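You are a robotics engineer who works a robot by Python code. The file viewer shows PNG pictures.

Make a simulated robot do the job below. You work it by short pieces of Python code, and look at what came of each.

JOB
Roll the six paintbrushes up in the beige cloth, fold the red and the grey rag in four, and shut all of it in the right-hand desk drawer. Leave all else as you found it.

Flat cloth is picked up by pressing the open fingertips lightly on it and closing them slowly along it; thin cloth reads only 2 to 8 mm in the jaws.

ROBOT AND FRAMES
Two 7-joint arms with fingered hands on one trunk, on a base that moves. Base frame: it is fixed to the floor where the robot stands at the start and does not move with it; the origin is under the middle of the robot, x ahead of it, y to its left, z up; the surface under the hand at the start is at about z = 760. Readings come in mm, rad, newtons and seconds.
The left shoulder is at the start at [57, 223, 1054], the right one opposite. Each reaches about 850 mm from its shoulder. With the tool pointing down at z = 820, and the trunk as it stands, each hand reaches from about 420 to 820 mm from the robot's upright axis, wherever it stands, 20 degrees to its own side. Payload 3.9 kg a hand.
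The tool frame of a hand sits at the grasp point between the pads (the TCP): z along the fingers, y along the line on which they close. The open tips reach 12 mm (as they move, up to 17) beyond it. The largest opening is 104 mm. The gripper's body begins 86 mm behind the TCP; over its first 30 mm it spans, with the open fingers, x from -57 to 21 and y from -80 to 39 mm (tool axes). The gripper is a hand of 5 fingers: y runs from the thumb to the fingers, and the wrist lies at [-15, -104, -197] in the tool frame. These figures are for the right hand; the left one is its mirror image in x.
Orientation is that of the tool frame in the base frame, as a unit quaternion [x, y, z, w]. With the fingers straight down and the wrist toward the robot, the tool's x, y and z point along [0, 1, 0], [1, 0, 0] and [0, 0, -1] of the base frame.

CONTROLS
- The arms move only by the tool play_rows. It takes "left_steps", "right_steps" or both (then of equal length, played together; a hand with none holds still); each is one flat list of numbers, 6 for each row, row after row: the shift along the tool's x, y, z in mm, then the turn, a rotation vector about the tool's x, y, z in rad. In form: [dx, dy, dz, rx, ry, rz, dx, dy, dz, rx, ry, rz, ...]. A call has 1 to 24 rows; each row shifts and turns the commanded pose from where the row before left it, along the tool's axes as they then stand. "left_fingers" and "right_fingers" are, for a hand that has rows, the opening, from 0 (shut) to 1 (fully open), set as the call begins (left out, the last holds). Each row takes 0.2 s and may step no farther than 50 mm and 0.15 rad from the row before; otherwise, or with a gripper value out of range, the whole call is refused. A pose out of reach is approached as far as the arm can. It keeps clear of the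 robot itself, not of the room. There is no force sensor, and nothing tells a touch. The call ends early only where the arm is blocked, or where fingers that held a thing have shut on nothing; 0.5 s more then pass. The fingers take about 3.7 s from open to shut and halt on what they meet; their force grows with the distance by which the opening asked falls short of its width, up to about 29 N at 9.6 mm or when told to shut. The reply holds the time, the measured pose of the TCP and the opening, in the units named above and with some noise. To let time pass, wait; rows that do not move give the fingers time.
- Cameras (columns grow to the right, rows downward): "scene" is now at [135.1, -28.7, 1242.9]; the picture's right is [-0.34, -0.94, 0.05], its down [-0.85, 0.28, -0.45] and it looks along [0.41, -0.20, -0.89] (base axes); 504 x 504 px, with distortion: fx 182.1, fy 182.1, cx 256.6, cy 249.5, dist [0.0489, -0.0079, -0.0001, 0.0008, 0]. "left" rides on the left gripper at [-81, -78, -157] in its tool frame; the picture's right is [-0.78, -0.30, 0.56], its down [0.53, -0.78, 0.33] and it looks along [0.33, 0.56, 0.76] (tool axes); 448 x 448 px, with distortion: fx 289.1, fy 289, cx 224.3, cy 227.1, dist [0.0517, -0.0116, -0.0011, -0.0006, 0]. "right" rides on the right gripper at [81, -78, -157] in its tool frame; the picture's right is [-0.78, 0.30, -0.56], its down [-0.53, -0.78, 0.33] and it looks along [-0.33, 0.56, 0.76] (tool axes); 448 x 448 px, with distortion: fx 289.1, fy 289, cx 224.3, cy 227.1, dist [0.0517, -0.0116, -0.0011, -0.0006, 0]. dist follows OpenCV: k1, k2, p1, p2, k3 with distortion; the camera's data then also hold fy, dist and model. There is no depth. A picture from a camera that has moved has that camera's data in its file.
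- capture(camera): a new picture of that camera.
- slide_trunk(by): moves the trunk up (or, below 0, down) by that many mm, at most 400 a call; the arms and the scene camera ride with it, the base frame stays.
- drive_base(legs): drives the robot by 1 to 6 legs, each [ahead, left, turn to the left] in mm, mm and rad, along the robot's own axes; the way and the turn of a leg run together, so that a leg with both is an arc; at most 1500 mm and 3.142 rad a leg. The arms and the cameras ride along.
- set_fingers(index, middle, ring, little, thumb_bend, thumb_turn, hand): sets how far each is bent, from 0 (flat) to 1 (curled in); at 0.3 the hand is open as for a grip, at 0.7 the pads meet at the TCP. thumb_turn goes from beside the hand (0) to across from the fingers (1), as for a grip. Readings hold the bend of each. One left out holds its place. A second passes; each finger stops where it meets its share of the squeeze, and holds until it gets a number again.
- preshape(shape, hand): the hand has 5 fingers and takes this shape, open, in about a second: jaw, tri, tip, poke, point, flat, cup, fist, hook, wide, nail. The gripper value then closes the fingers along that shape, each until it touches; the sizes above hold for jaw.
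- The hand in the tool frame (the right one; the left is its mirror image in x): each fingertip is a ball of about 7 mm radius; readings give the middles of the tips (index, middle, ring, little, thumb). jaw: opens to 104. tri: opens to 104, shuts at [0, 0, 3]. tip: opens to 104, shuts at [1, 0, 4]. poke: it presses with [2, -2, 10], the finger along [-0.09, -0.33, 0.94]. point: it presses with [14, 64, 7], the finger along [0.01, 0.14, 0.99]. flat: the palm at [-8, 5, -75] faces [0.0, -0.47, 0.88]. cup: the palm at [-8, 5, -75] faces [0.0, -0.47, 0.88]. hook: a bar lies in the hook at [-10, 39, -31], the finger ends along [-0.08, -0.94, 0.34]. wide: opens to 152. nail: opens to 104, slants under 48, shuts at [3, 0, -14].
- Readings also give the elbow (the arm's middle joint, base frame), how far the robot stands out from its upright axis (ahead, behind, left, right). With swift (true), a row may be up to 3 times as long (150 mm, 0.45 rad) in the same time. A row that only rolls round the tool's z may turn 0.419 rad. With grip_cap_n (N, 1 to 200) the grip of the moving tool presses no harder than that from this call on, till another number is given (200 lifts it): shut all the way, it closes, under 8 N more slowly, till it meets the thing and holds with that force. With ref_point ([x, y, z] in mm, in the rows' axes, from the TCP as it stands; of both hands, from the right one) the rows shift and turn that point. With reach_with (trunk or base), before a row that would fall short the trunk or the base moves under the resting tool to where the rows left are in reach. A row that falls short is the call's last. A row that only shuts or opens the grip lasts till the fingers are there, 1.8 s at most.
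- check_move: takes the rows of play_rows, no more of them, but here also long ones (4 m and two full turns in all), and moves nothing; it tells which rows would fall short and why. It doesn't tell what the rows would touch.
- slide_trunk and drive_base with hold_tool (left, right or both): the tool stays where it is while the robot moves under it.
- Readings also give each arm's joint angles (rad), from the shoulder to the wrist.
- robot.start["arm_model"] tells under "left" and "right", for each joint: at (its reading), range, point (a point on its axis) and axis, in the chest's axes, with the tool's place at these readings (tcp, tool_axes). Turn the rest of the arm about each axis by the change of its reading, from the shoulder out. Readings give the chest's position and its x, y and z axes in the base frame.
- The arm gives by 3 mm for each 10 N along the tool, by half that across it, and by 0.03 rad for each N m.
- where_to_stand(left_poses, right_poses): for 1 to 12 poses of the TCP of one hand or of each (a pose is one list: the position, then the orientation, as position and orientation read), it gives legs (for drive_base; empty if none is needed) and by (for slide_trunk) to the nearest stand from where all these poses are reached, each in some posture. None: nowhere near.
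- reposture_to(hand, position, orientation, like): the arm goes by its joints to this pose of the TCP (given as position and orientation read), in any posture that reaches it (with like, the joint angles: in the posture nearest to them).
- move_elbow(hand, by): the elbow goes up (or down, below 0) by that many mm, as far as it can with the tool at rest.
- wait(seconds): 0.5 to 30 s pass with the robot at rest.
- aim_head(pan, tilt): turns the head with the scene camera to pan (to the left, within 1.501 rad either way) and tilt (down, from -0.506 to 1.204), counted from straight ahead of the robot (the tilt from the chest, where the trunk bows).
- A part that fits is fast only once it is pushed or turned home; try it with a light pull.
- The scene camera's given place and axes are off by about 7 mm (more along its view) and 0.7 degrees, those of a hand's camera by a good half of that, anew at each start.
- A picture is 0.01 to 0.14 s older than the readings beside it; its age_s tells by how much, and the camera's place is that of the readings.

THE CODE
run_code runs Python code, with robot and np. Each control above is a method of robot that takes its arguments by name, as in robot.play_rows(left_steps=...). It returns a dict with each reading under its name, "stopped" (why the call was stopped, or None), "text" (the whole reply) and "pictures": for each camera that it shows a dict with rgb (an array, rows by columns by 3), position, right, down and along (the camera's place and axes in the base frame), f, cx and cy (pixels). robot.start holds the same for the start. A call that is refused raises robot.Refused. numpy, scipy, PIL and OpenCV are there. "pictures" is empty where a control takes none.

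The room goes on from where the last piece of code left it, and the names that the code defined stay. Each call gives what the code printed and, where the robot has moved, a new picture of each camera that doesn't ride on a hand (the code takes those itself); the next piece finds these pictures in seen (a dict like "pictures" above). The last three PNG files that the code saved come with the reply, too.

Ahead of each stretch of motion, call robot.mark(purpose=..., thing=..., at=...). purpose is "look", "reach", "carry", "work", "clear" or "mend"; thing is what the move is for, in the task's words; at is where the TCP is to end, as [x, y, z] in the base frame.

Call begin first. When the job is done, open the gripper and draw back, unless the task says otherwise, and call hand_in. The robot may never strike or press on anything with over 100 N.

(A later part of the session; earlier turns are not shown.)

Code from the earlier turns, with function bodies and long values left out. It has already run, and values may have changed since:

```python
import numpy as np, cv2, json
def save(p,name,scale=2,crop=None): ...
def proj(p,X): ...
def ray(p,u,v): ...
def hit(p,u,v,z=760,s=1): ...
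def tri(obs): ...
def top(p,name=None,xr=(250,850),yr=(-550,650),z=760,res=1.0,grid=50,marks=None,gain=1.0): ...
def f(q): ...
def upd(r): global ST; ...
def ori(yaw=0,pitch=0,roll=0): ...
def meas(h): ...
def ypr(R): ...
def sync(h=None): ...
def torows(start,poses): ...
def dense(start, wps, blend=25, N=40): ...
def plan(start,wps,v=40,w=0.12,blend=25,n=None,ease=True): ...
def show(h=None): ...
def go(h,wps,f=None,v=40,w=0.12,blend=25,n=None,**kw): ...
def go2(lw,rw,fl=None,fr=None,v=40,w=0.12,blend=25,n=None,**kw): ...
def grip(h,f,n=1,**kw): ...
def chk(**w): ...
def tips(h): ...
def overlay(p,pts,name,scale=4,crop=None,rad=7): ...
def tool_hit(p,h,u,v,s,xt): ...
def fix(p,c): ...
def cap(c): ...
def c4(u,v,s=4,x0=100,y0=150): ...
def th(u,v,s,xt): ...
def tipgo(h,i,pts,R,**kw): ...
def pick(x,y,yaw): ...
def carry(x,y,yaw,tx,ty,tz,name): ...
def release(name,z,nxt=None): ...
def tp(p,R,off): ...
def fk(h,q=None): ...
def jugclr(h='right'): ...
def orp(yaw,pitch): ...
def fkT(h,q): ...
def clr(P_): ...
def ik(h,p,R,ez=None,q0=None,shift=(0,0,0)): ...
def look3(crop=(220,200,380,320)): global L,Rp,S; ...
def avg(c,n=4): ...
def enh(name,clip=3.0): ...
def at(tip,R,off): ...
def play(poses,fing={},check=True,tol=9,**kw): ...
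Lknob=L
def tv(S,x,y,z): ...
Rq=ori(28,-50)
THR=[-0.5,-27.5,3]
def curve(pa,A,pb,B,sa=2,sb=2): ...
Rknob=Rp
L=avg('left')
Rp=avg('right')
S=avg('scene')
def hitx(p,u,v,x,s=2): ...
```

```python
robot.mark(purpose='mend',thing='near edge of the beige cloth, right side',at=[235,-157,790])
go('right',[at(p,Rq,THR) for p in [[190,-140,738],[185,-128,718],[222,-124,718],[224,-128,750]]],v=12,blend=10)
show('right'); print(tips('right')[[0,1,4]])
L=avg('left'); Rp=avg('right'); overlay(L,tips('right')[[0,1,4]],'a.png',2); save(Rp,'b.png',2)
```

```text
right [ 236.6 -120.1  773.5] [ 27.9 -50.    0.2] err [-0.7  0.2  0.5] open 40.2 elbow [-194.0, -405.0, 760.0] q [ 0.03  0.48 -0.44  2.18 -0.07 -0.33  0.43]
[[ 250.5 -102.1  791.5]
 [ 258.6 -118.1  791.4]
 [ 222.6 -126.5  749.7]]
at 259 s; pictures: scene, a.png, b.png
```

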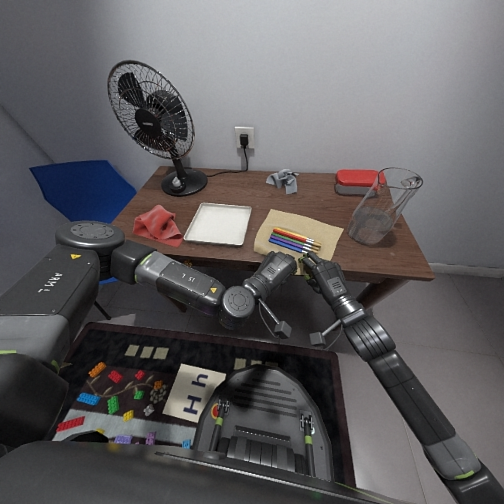

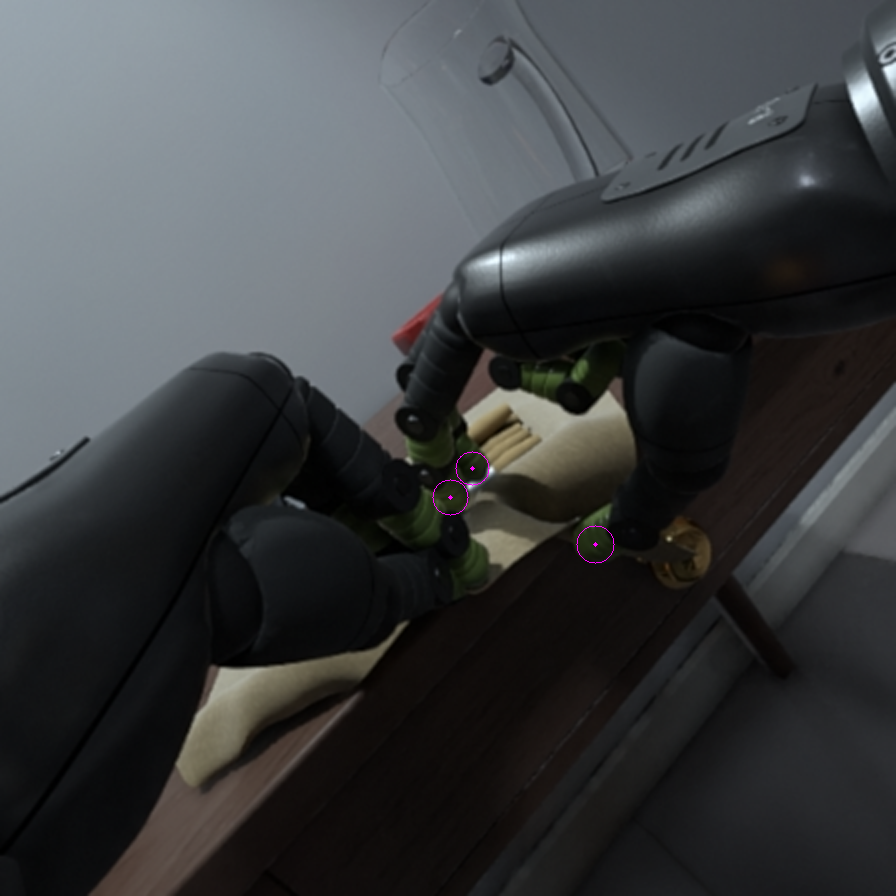

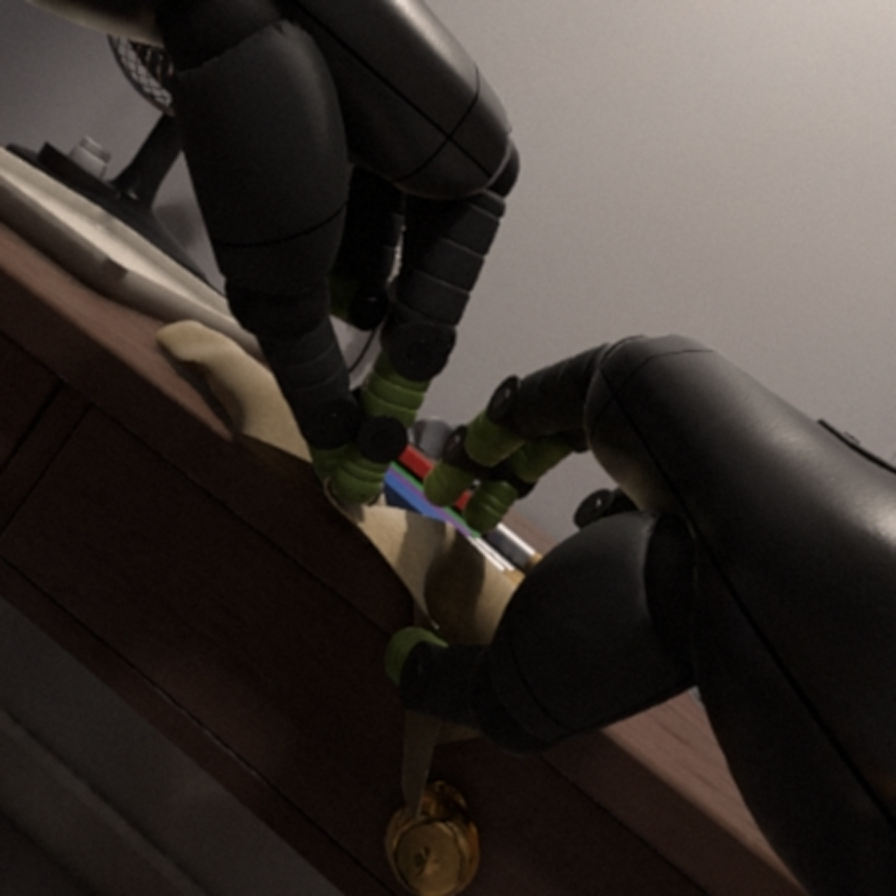

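```python
save(L,'a.png',8,(230,190,370,310)); enh('a.png',4); save(Rp,'b.png',6,(150,240,280,430)); enh('b.png',4)
S=avg('scene'); save(S,'c.png',14,(275,225,345,295))
```

```text
at 259 s; pictures: a.png, b.png, c.png
```

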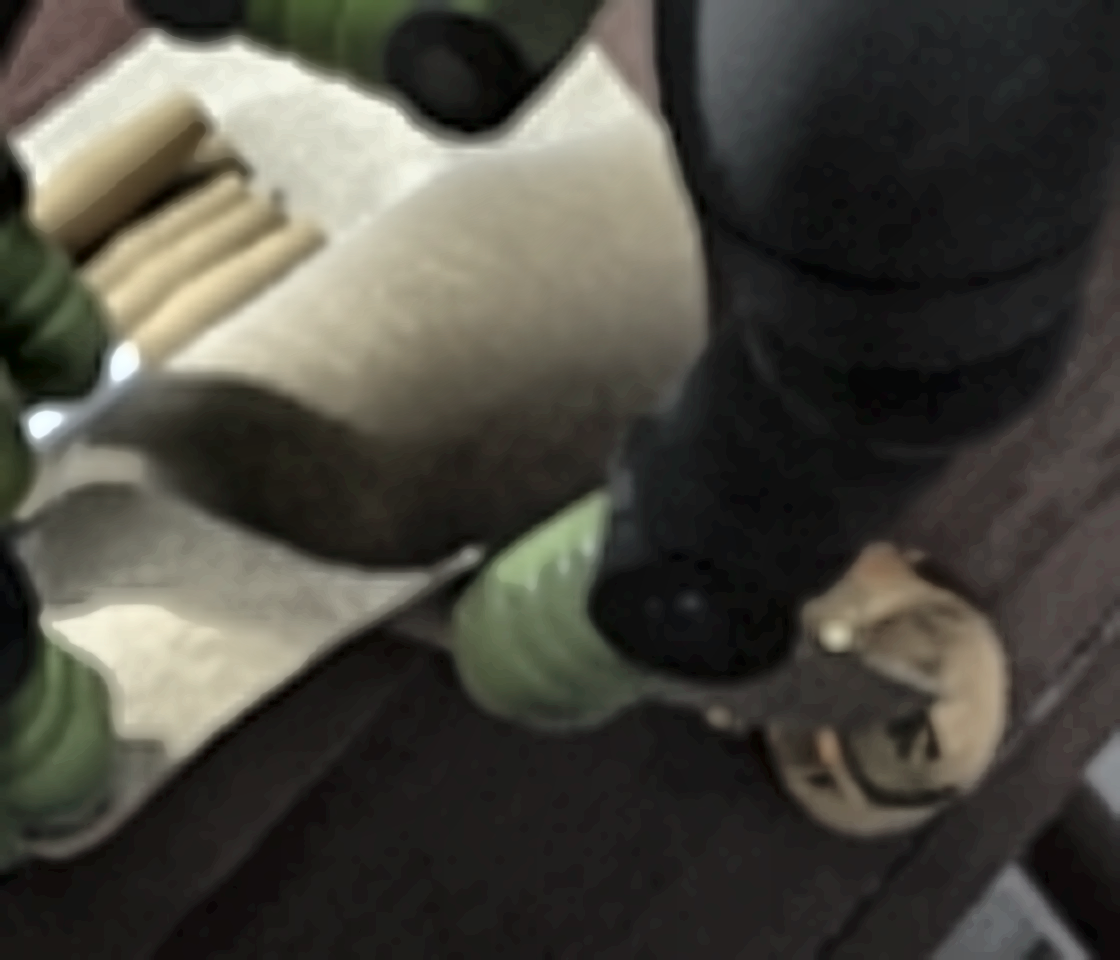

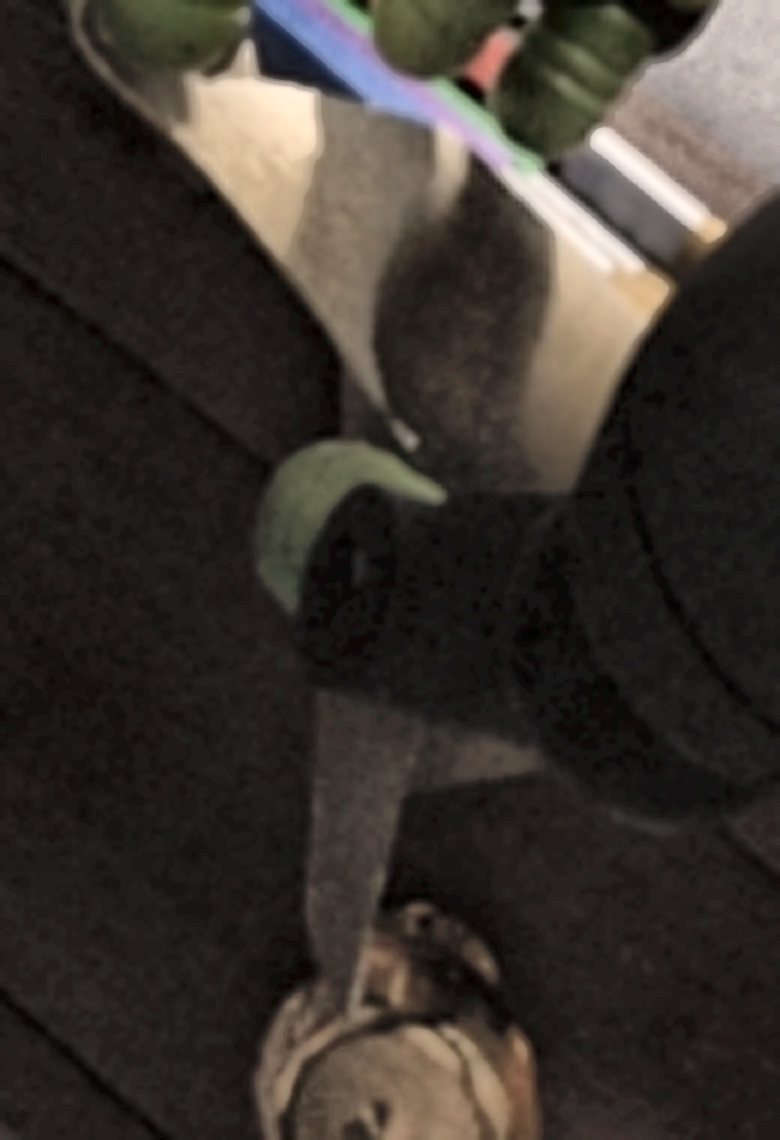

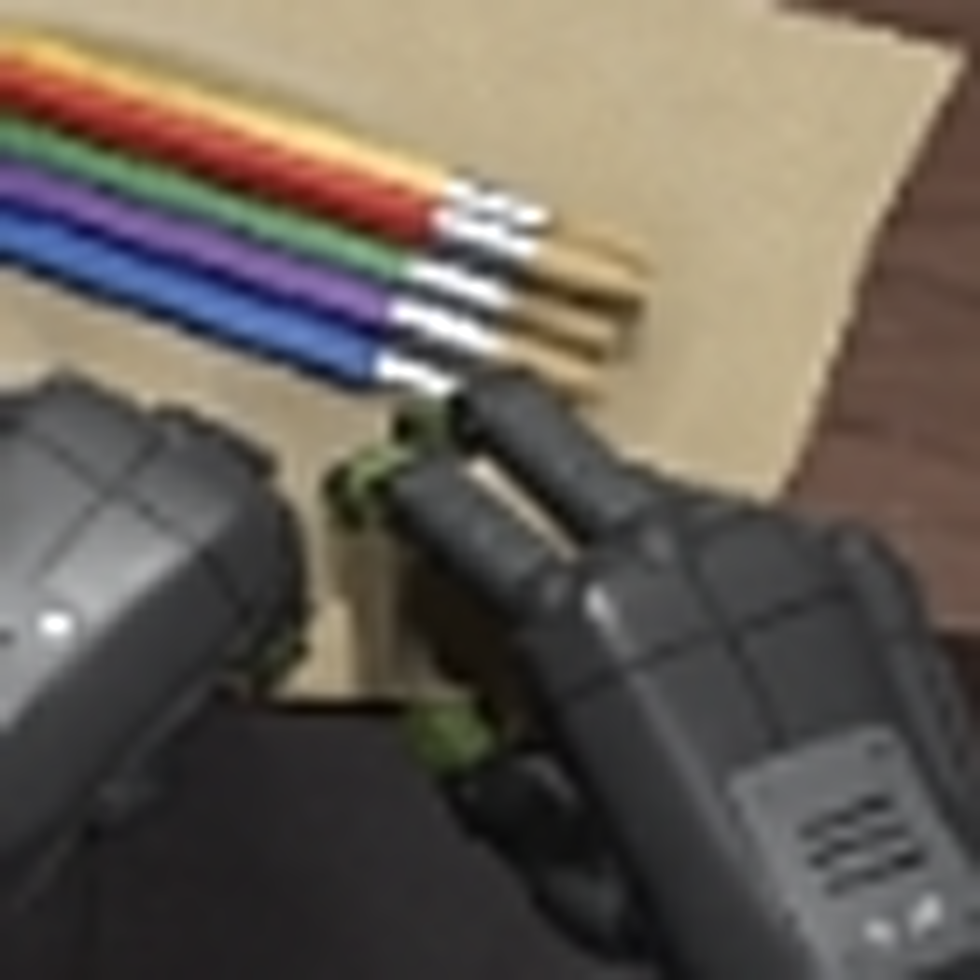

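```python
robot.mark(purpose='mend',thing='beige cloth, to lie flat',at=[472,-116,772])
go2([([219,-79,778],ori(-33,-38))],[at([195,-140,750],Rq,THR)],fl=24/104,n=4)
Rd=ori(8,-18)
lw=[([195,-62,776],ori(-33,-38)),([200,-20,800],ori(-28,-30)),([240,60,850],ori(-20,-5))]
rw=[([195,-165,800],ori(24,-40)),([300,-150,850],ori(14,-24)),([455,-120,830],Rd),([470,-117,790],Rd)]
go2(lw,rw,fr=8/104,v=30,blend=35)
show(); print(tips('right')[[0,1,4]],jugclr())
Rp=avg('right'); save(Rp,'b.png',2); S=avg('scene'); top(S,'c.png',xr=(180,620),yr=(-300,120),z=762,res=0.45,grid=20); top(Rp,'a.png',xr=(380,620),yr=(-300,120),z=761,res=0.45,grid=20,marks=tips('right')[[0,1,4]])
```

```text
left [240.   60.9 850. ] [-20.   -4.9   0. ] err [0.  0.9 0. ] open 26.9 elbow [66.0, 404.0, 1100.0] q [ 1.95  0.79 -1.89  2.24  0.85 -1.08  1.35]
right [ 469.3 -116.7  789.8] [  8.2 -17.9  -0.1] err [-0.7  0.3 -0.2] open 9.0 elbow [76.0, -321.0, 848.0] q [ 1.    0.22 -0.69  1.4   0.2  -1.09  0.55]
[[ 479.8 -106.9  789.2]
 [ 482.3 -123.5  789.8]
 [ 458.3 -118.1  782.7]] (76, array([ 371., -143.,  894.]))
at 265 s; pictures: scene, b.png, c.png, a.png
```

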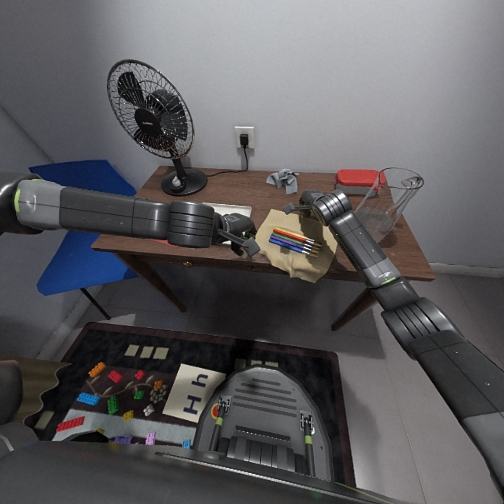

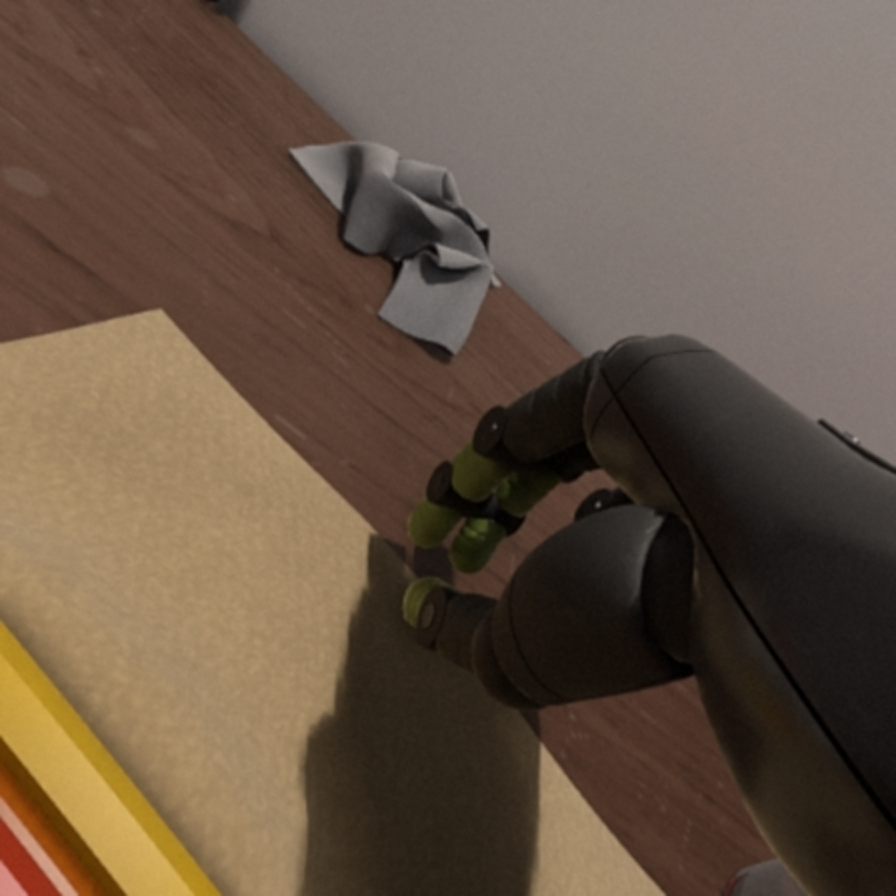

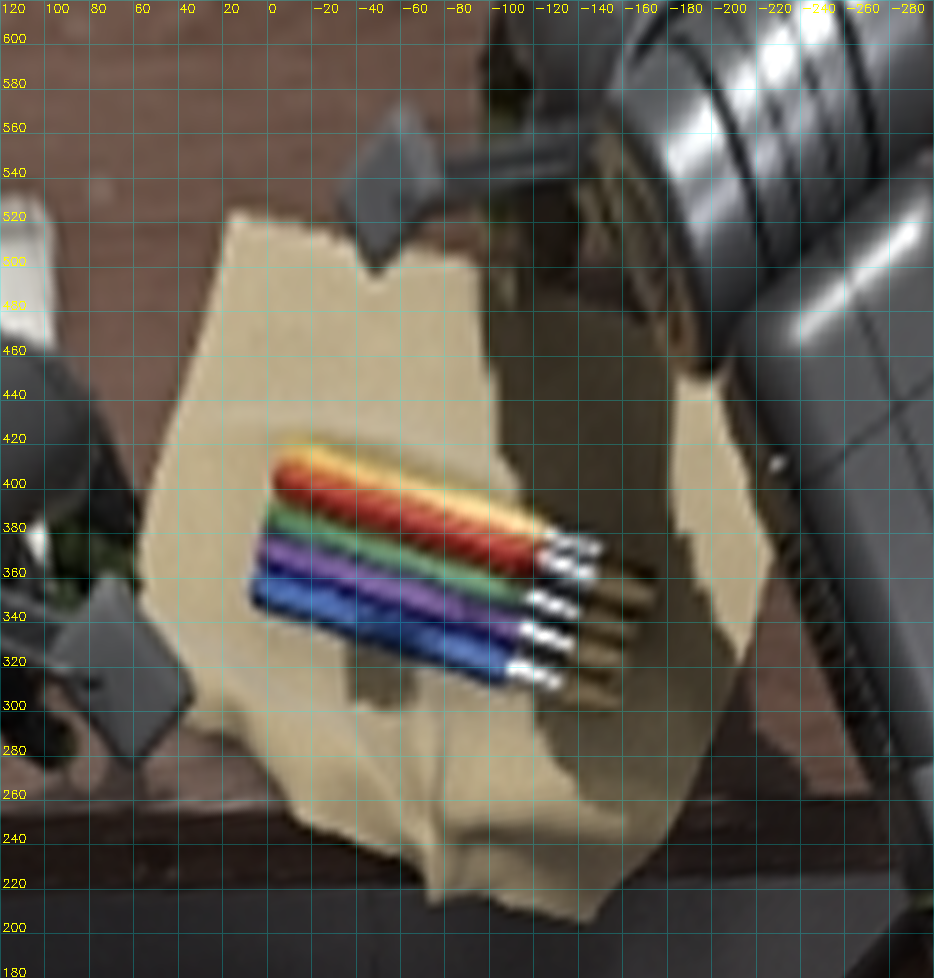

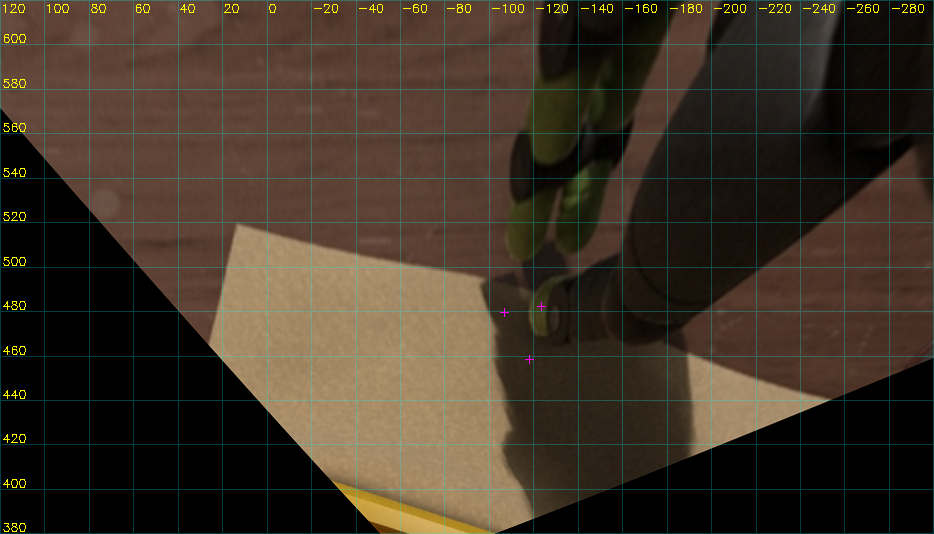

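```python
Rd=ori(8,-3)
chk(right=[([466,-118,772],Rd),([563,-88,772],Rd)])
go('right',[([466,-118,776],Rd),([466,-118,770.8],Rd)],v=[7,3],blend=2)
show('right')
go('right',[([495,-109,770.8],Rd)],v=10)
show('right'); print(jugclr())
S=avg('scene'); top(S,'c.png',xr=(180,620),yr=(-300,120),z=762,res=0.45,grid=20)
```

```text
right hand would fall short: row 2 (row 2: the arm is stretched; short by 15.0 mm and 0.0 rad; the last pose is in reach with the trunk moved by -150.0 mm; with reach_with the robot looks for a place from which the rows are in reach)
right fingertips at the last pose, as now bent (base frame): [[572.0, -78.0, 769.0], [575.0, -96.0, 769.0], [556.0, -115.0, 827.0], [556.0, -126.0, 833.0], [551.0, -90.0, 769.0]]
right [ 465.4 -117.7  772.6] [ 8.2 -2.9  0.2] err [-0.6  0.3  1.8] open 9.0 elbow [101.0, -299.0, 878.0] q [ 1.12  0.15 -0.68  1.18  0.37 -1.26  0.43]
right [ 494.1 -108.4  772.9] [ 8.3 -2.9  0.2] err [-0.9  0.6  2.1] open 8.2 elbow [117.0, -275.0, 901.0] q [ 1.2   0.08 -0.68  0.97  0.38 -1.17  0.39]
(66, array([ 340., -166.,  943.]))
at 270 s; pictures: scene, c.png
```

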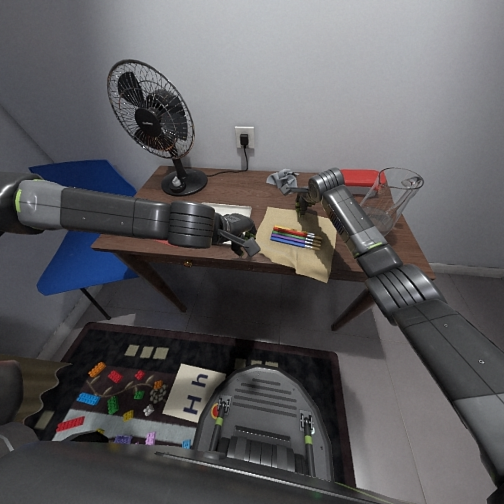

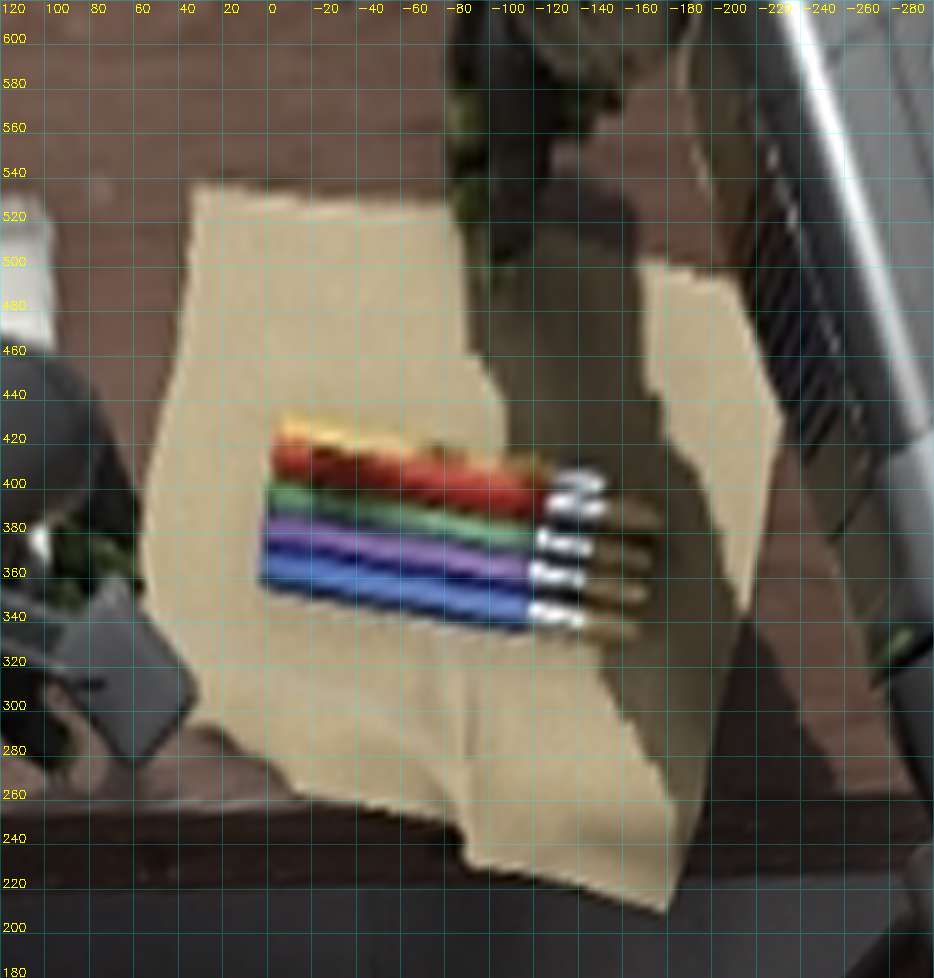

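```python
go('right',[([525,-101,770.9],ori(7,-4)),([560,-93,771.6],ori(5,-9))],v=10)
show('right'); print(jugclr())
S=avg('scene'); top(S,'c.png',xr=(220,640),yr=(-300,120),z=762,res=0.45,grid=20); L=avg('left'); save(L,'a.png',2)
```

```text
right [559.6 -91.9 773.9] [ 4.9 -8.8  0.1] err [-0.4  1.1  2.3] open 8.6 elbow [140.0, -220.0, 968.0] q [ 1.42 -0.09 -0.83  0.41  0.46 -0.8   0.42]
(77, array([ 345., -151.,  946.]))
at 272 s; pictures: scene, c.png, a.png
```

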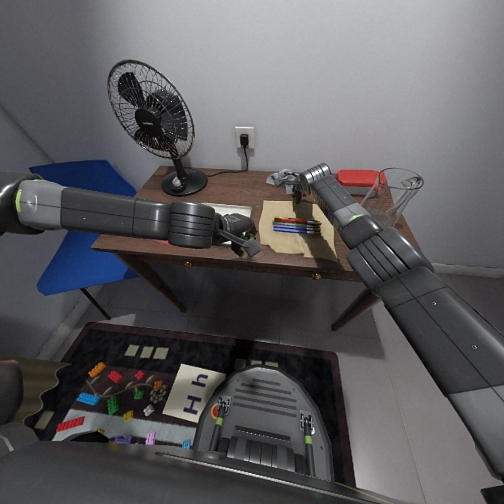

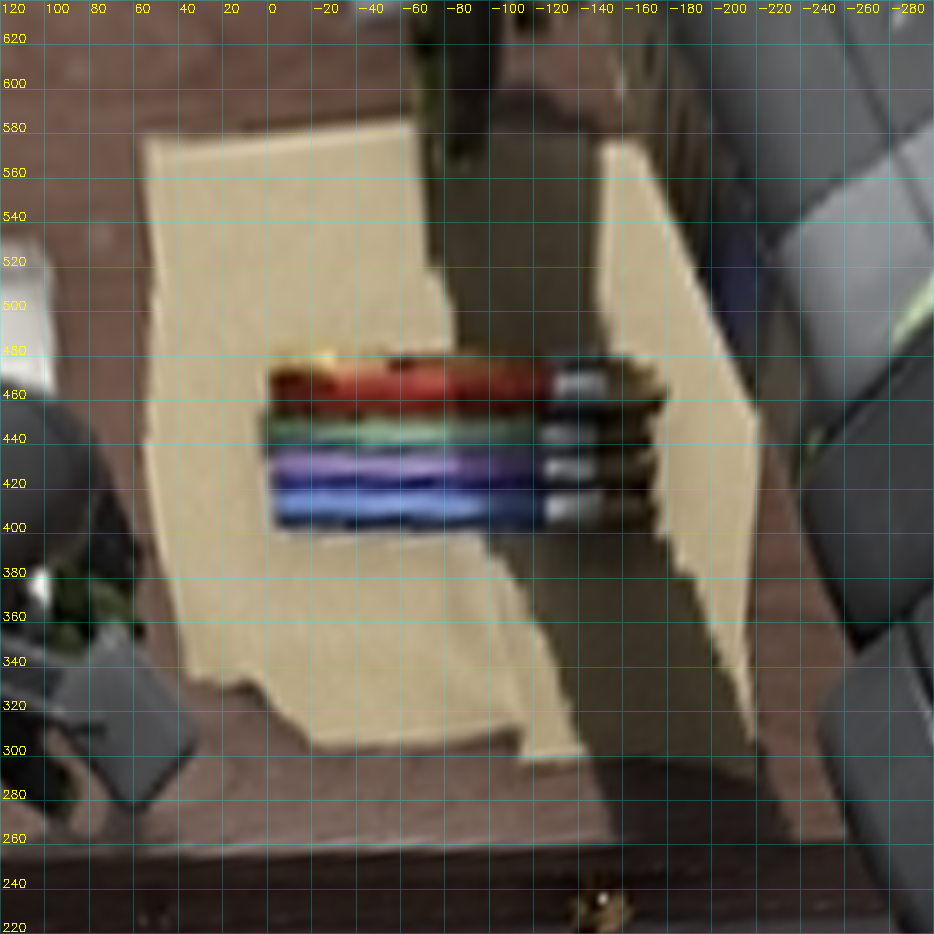

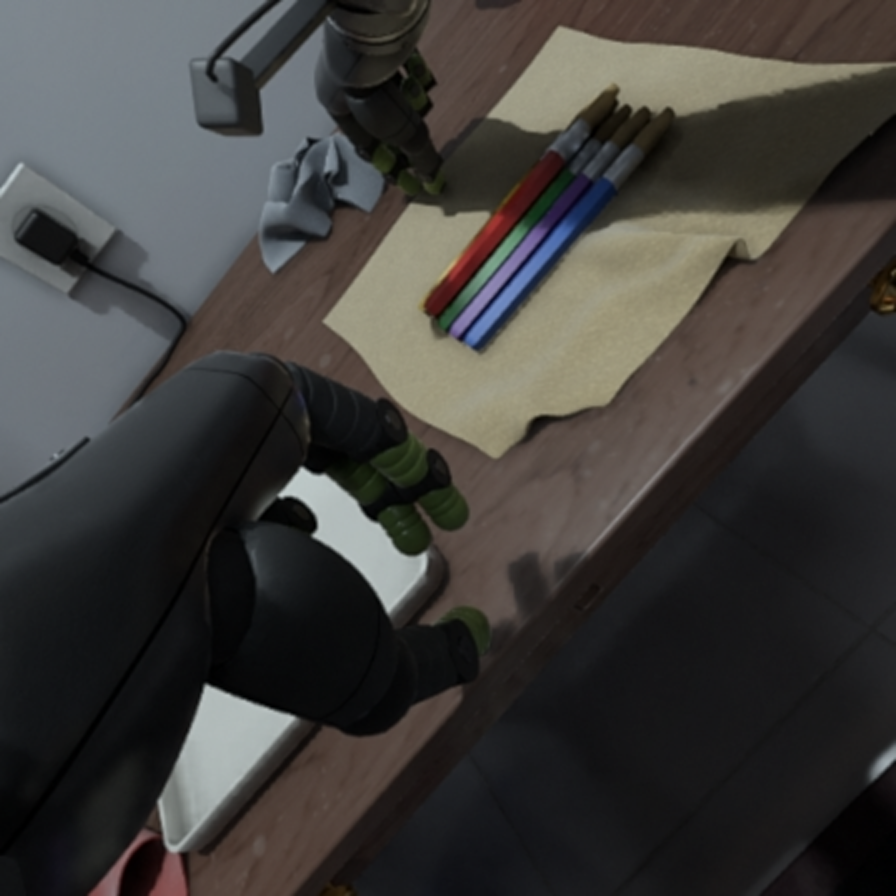

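```python
L=avg('left',8)
save(L,'a.png',10,(215,160,325,245)); enh('a.png',2.5); top(L,'b.png',xr=(260,600),yr=(-260,100),z=762,res=0.35,grid=20); enh('b.png',1.5)
```

```text
at 272 s; pictures: a.png, b.png
```

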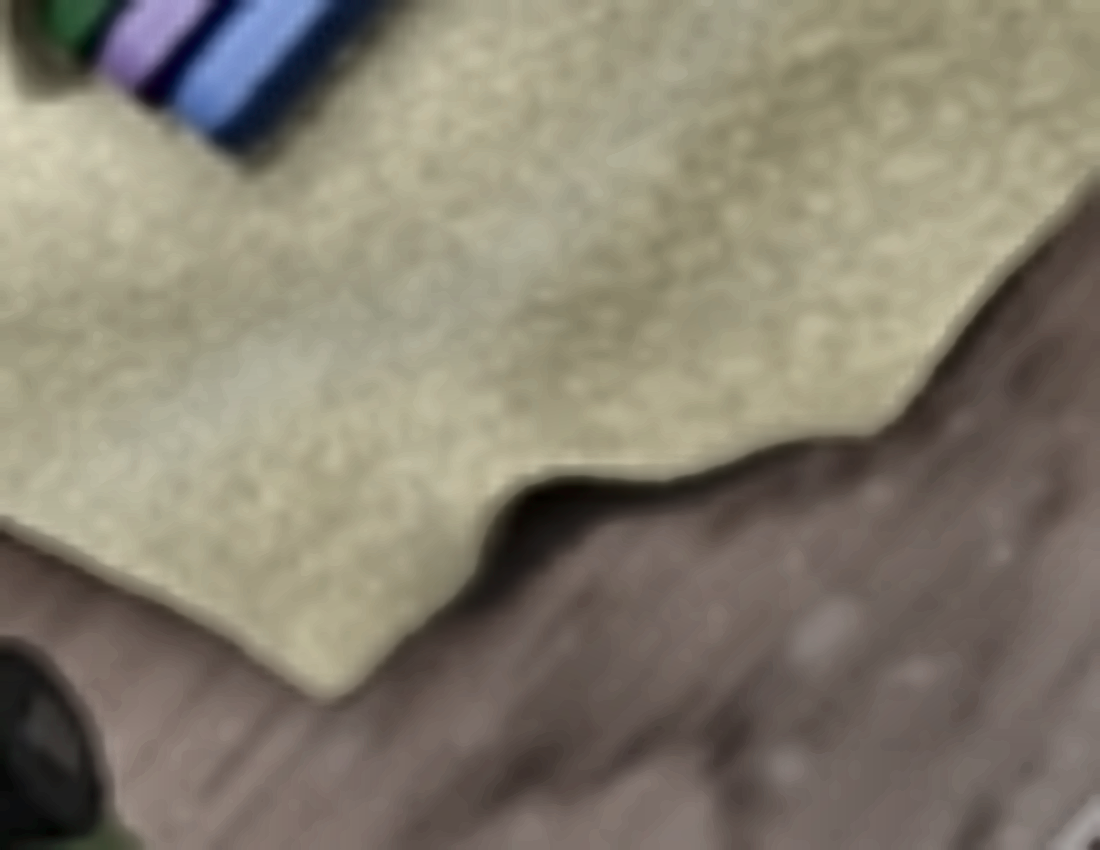

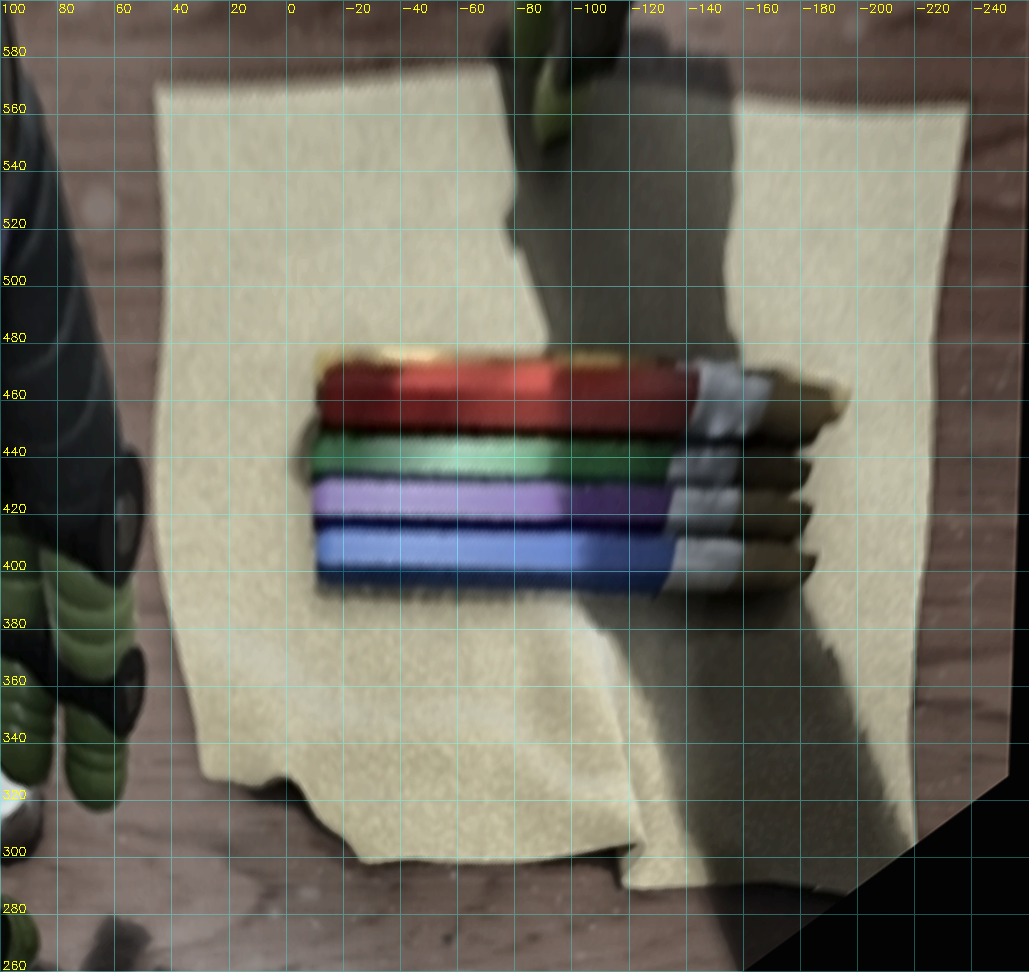

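```python
FI=[0,32.5,4]; THB=[0,-33.5,3]
Rl=ori(-38,2); Rr_=ori(22,2)
robot.mark(purpose='reach',thing='near edge of the beige cloth',at=[298,-25,773])
go('right',[([555,-95,800],ori(5,-9))],v=14,n=2)
lw=[([262,25,835],ori(-30,0)),at([324,-42,795],Rl,FI),at([324,-42,780],Rl,FI)]
rw=[([470,-130,835],ori(8,-5)),at([335,-185,825],ori(18,0),FI),at([316,-186,780],Rr_,FI)]
go2(lw,rw,fl=50/104,fr=50/104,v=32,blend=35)
show(); print(tips('left')[[0,1,4]],tips('right')[[0,1,4]],jugclr())
L=avg('left'); Rp=avg('right'); save(L,'a.png',2); save(Rp,'b.png',2); top(L,'c.png',xr=(230,420),yr=(-260,60),z=762,res=0.3,grid=20,marks=list(tips('left')[[0,1,4]])+list(tips('right')[[0,1,4]]))
```

```text
left [297.7 -21.6 785.4] [-38.2   2.    0.1] err [-0.8  0.5  0.3] open 49.8 elbow [125.0, 319.0, 1078.0] q [ 1.83  0.48 -1.93  1.78  1.11 -0.79  0.87]
right [ 285.7 -198.8  785.1] [21.9  1.9 -0. ] err [-0.3 -0.7 -0. ] open 47.7 elbow [15.0, -468.0, 883.0] q [ 0.94  0.72 -0.79  1.98  0.78 -1.4   0.52]
[[317.4 -47.8 780.7]
 [328.6 -34.  780.1]
 [272.6  -1.3 783.4]] [[ 311.6 -178.4  779.6]
 [ 318.7 -195.4  779.8]
 [ 255.4 -211.   783. ]] (71, array([ 289., -197.,  778.]))
at 277 s; pictures: scene, a.png, b.png, c.png
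```

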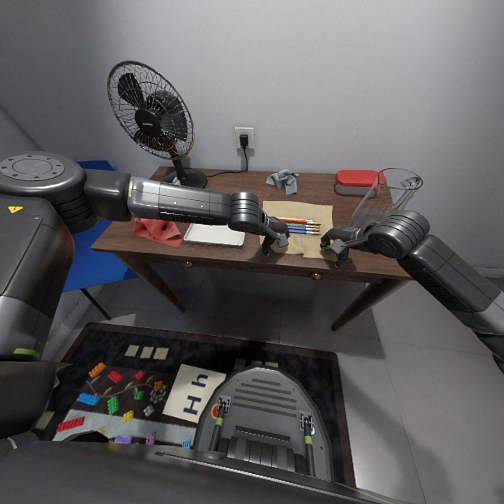

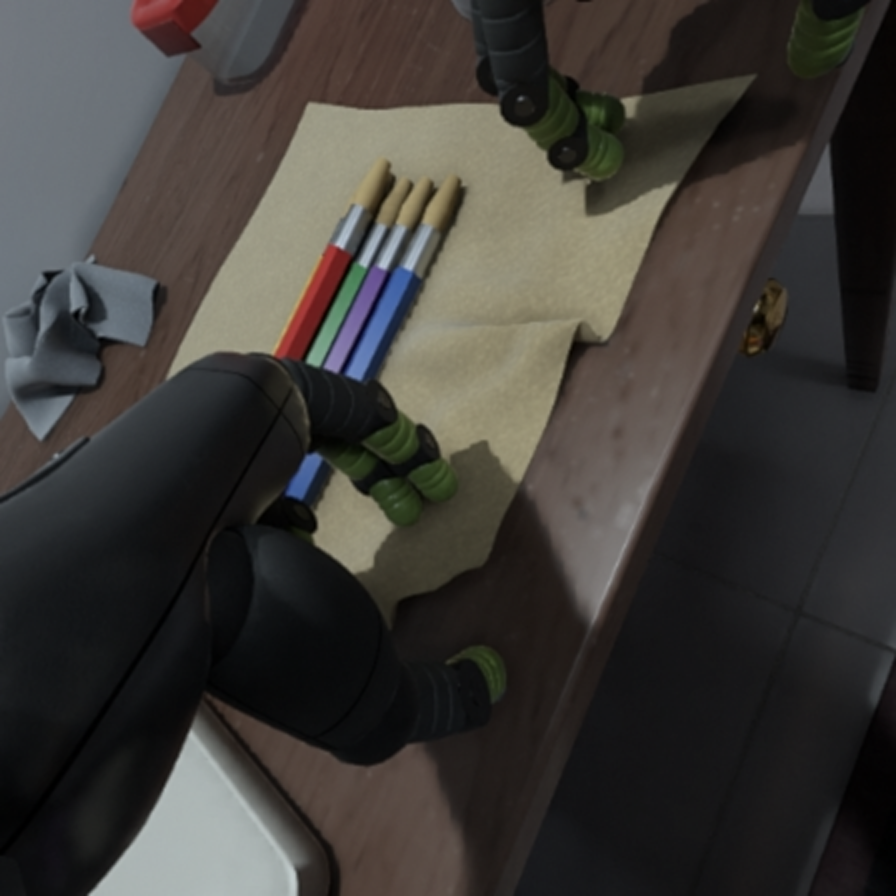

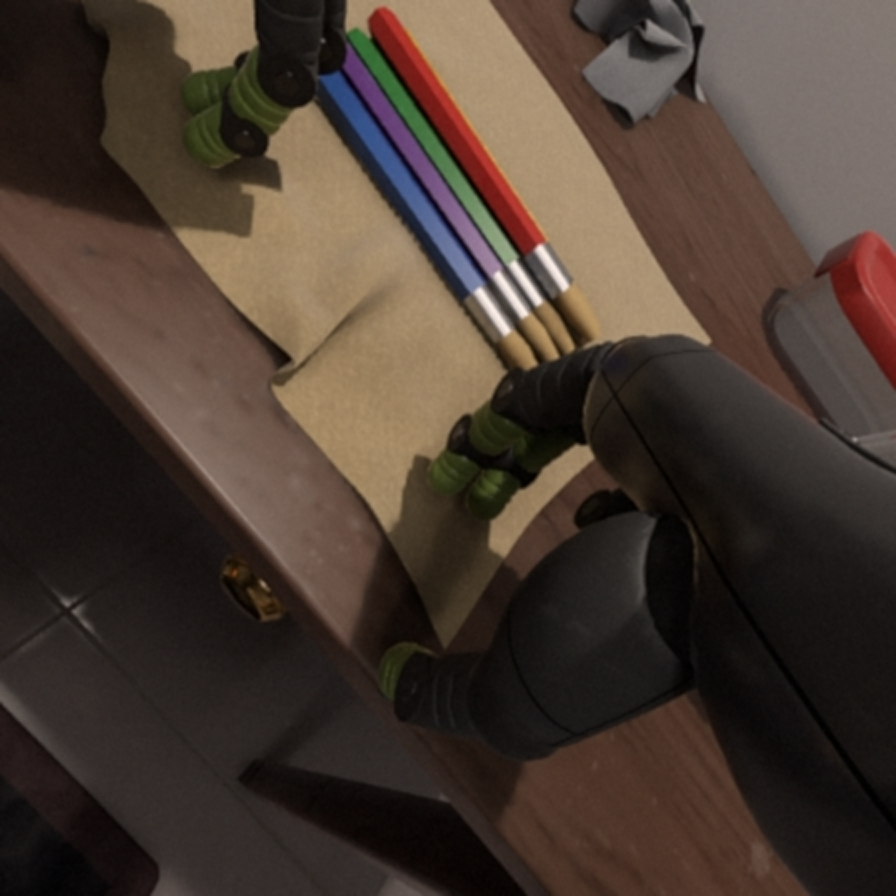

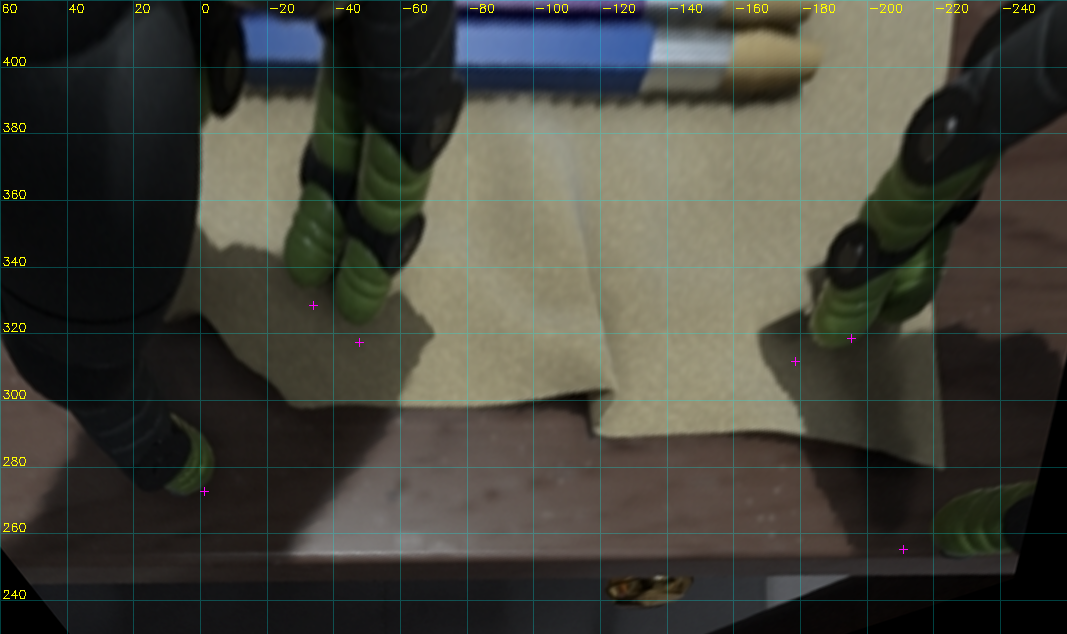

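```python
go2([at([330,-42,772],Rl,FI),at([330,-42,766.8],Rl,FI)],[at([322,-186,772],Rr_,FI),at([322,-186,766.5],Rr_,FI)],v=[6,3],blend=2)
show()
robot.mark(purpose='work',thing='near edge of the beige cloth',at=[236,0,772])
go2([at([262,-19,766.8],Rl,FI)],[at([262,-175,766.5],Rr_,FI)],v=9)
show(); print(tips('left')[[0,1,4]],tips('right')[[0,1,4]])
L=avg('left'); Rp=avg('right'); save(L,'a.png',2); save(Rp,'b.png',2); top(L,'c.png',xr=(200,420),yr=(-260,80),z=762,res=0.3,grid=20,marks=list(tips('left')[[0,1,4]])+list(tips('right')[[0,1,4]]))
```

```text
left [304.  -21.5 773.1] [-38.2   2.    0.1] err [-0.5  0.6  1.2] open 49.6 elbow [127.0, 316.0, 1069.0] q [ 1.8   0.47 -1.93  1.74  1.1  -0.77  0.86]
right [ 291.3 -198.2  772.9] [21.9  1.9 -0. ] err [-0.7 -0.1  1.3] open 47.8 elbow [15.0, -467.0, 882.0] q [ 0.94  0.72 -0.82  1.95  0.77 -1.36  0.52]
left [236.1   1.6 772.8] [-38.2   1.7   0.1] err [-0.4  0.7  0.9] open 50.9 elbow [107.0, 354.0, 1069.0] q [ 1.81  0.6  -1.96  2.03  0.91 -0.85  1.06]
right [ 231.4 -187.1  773. ] [21.9  1.9 -0. ] err [-0.6  0.   1.4] open 47.8 elbow [-8.0, -481.0, 875.0] q [ 0.85  0.78 -0.82  2.17  0.71 -1.44  0.65]
[[255.8 -24.6 768.2]
 [267.  -11.5 769.2]
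 [209.2  22.7 770.6]] [[ 257.3 -166.7  767.5]
 [ 264.4 -183.7  767.7]
 [ 201.1 -199.3  770.9]]
at 282 s; pictures: scene, a.png, b.png, c.png
```

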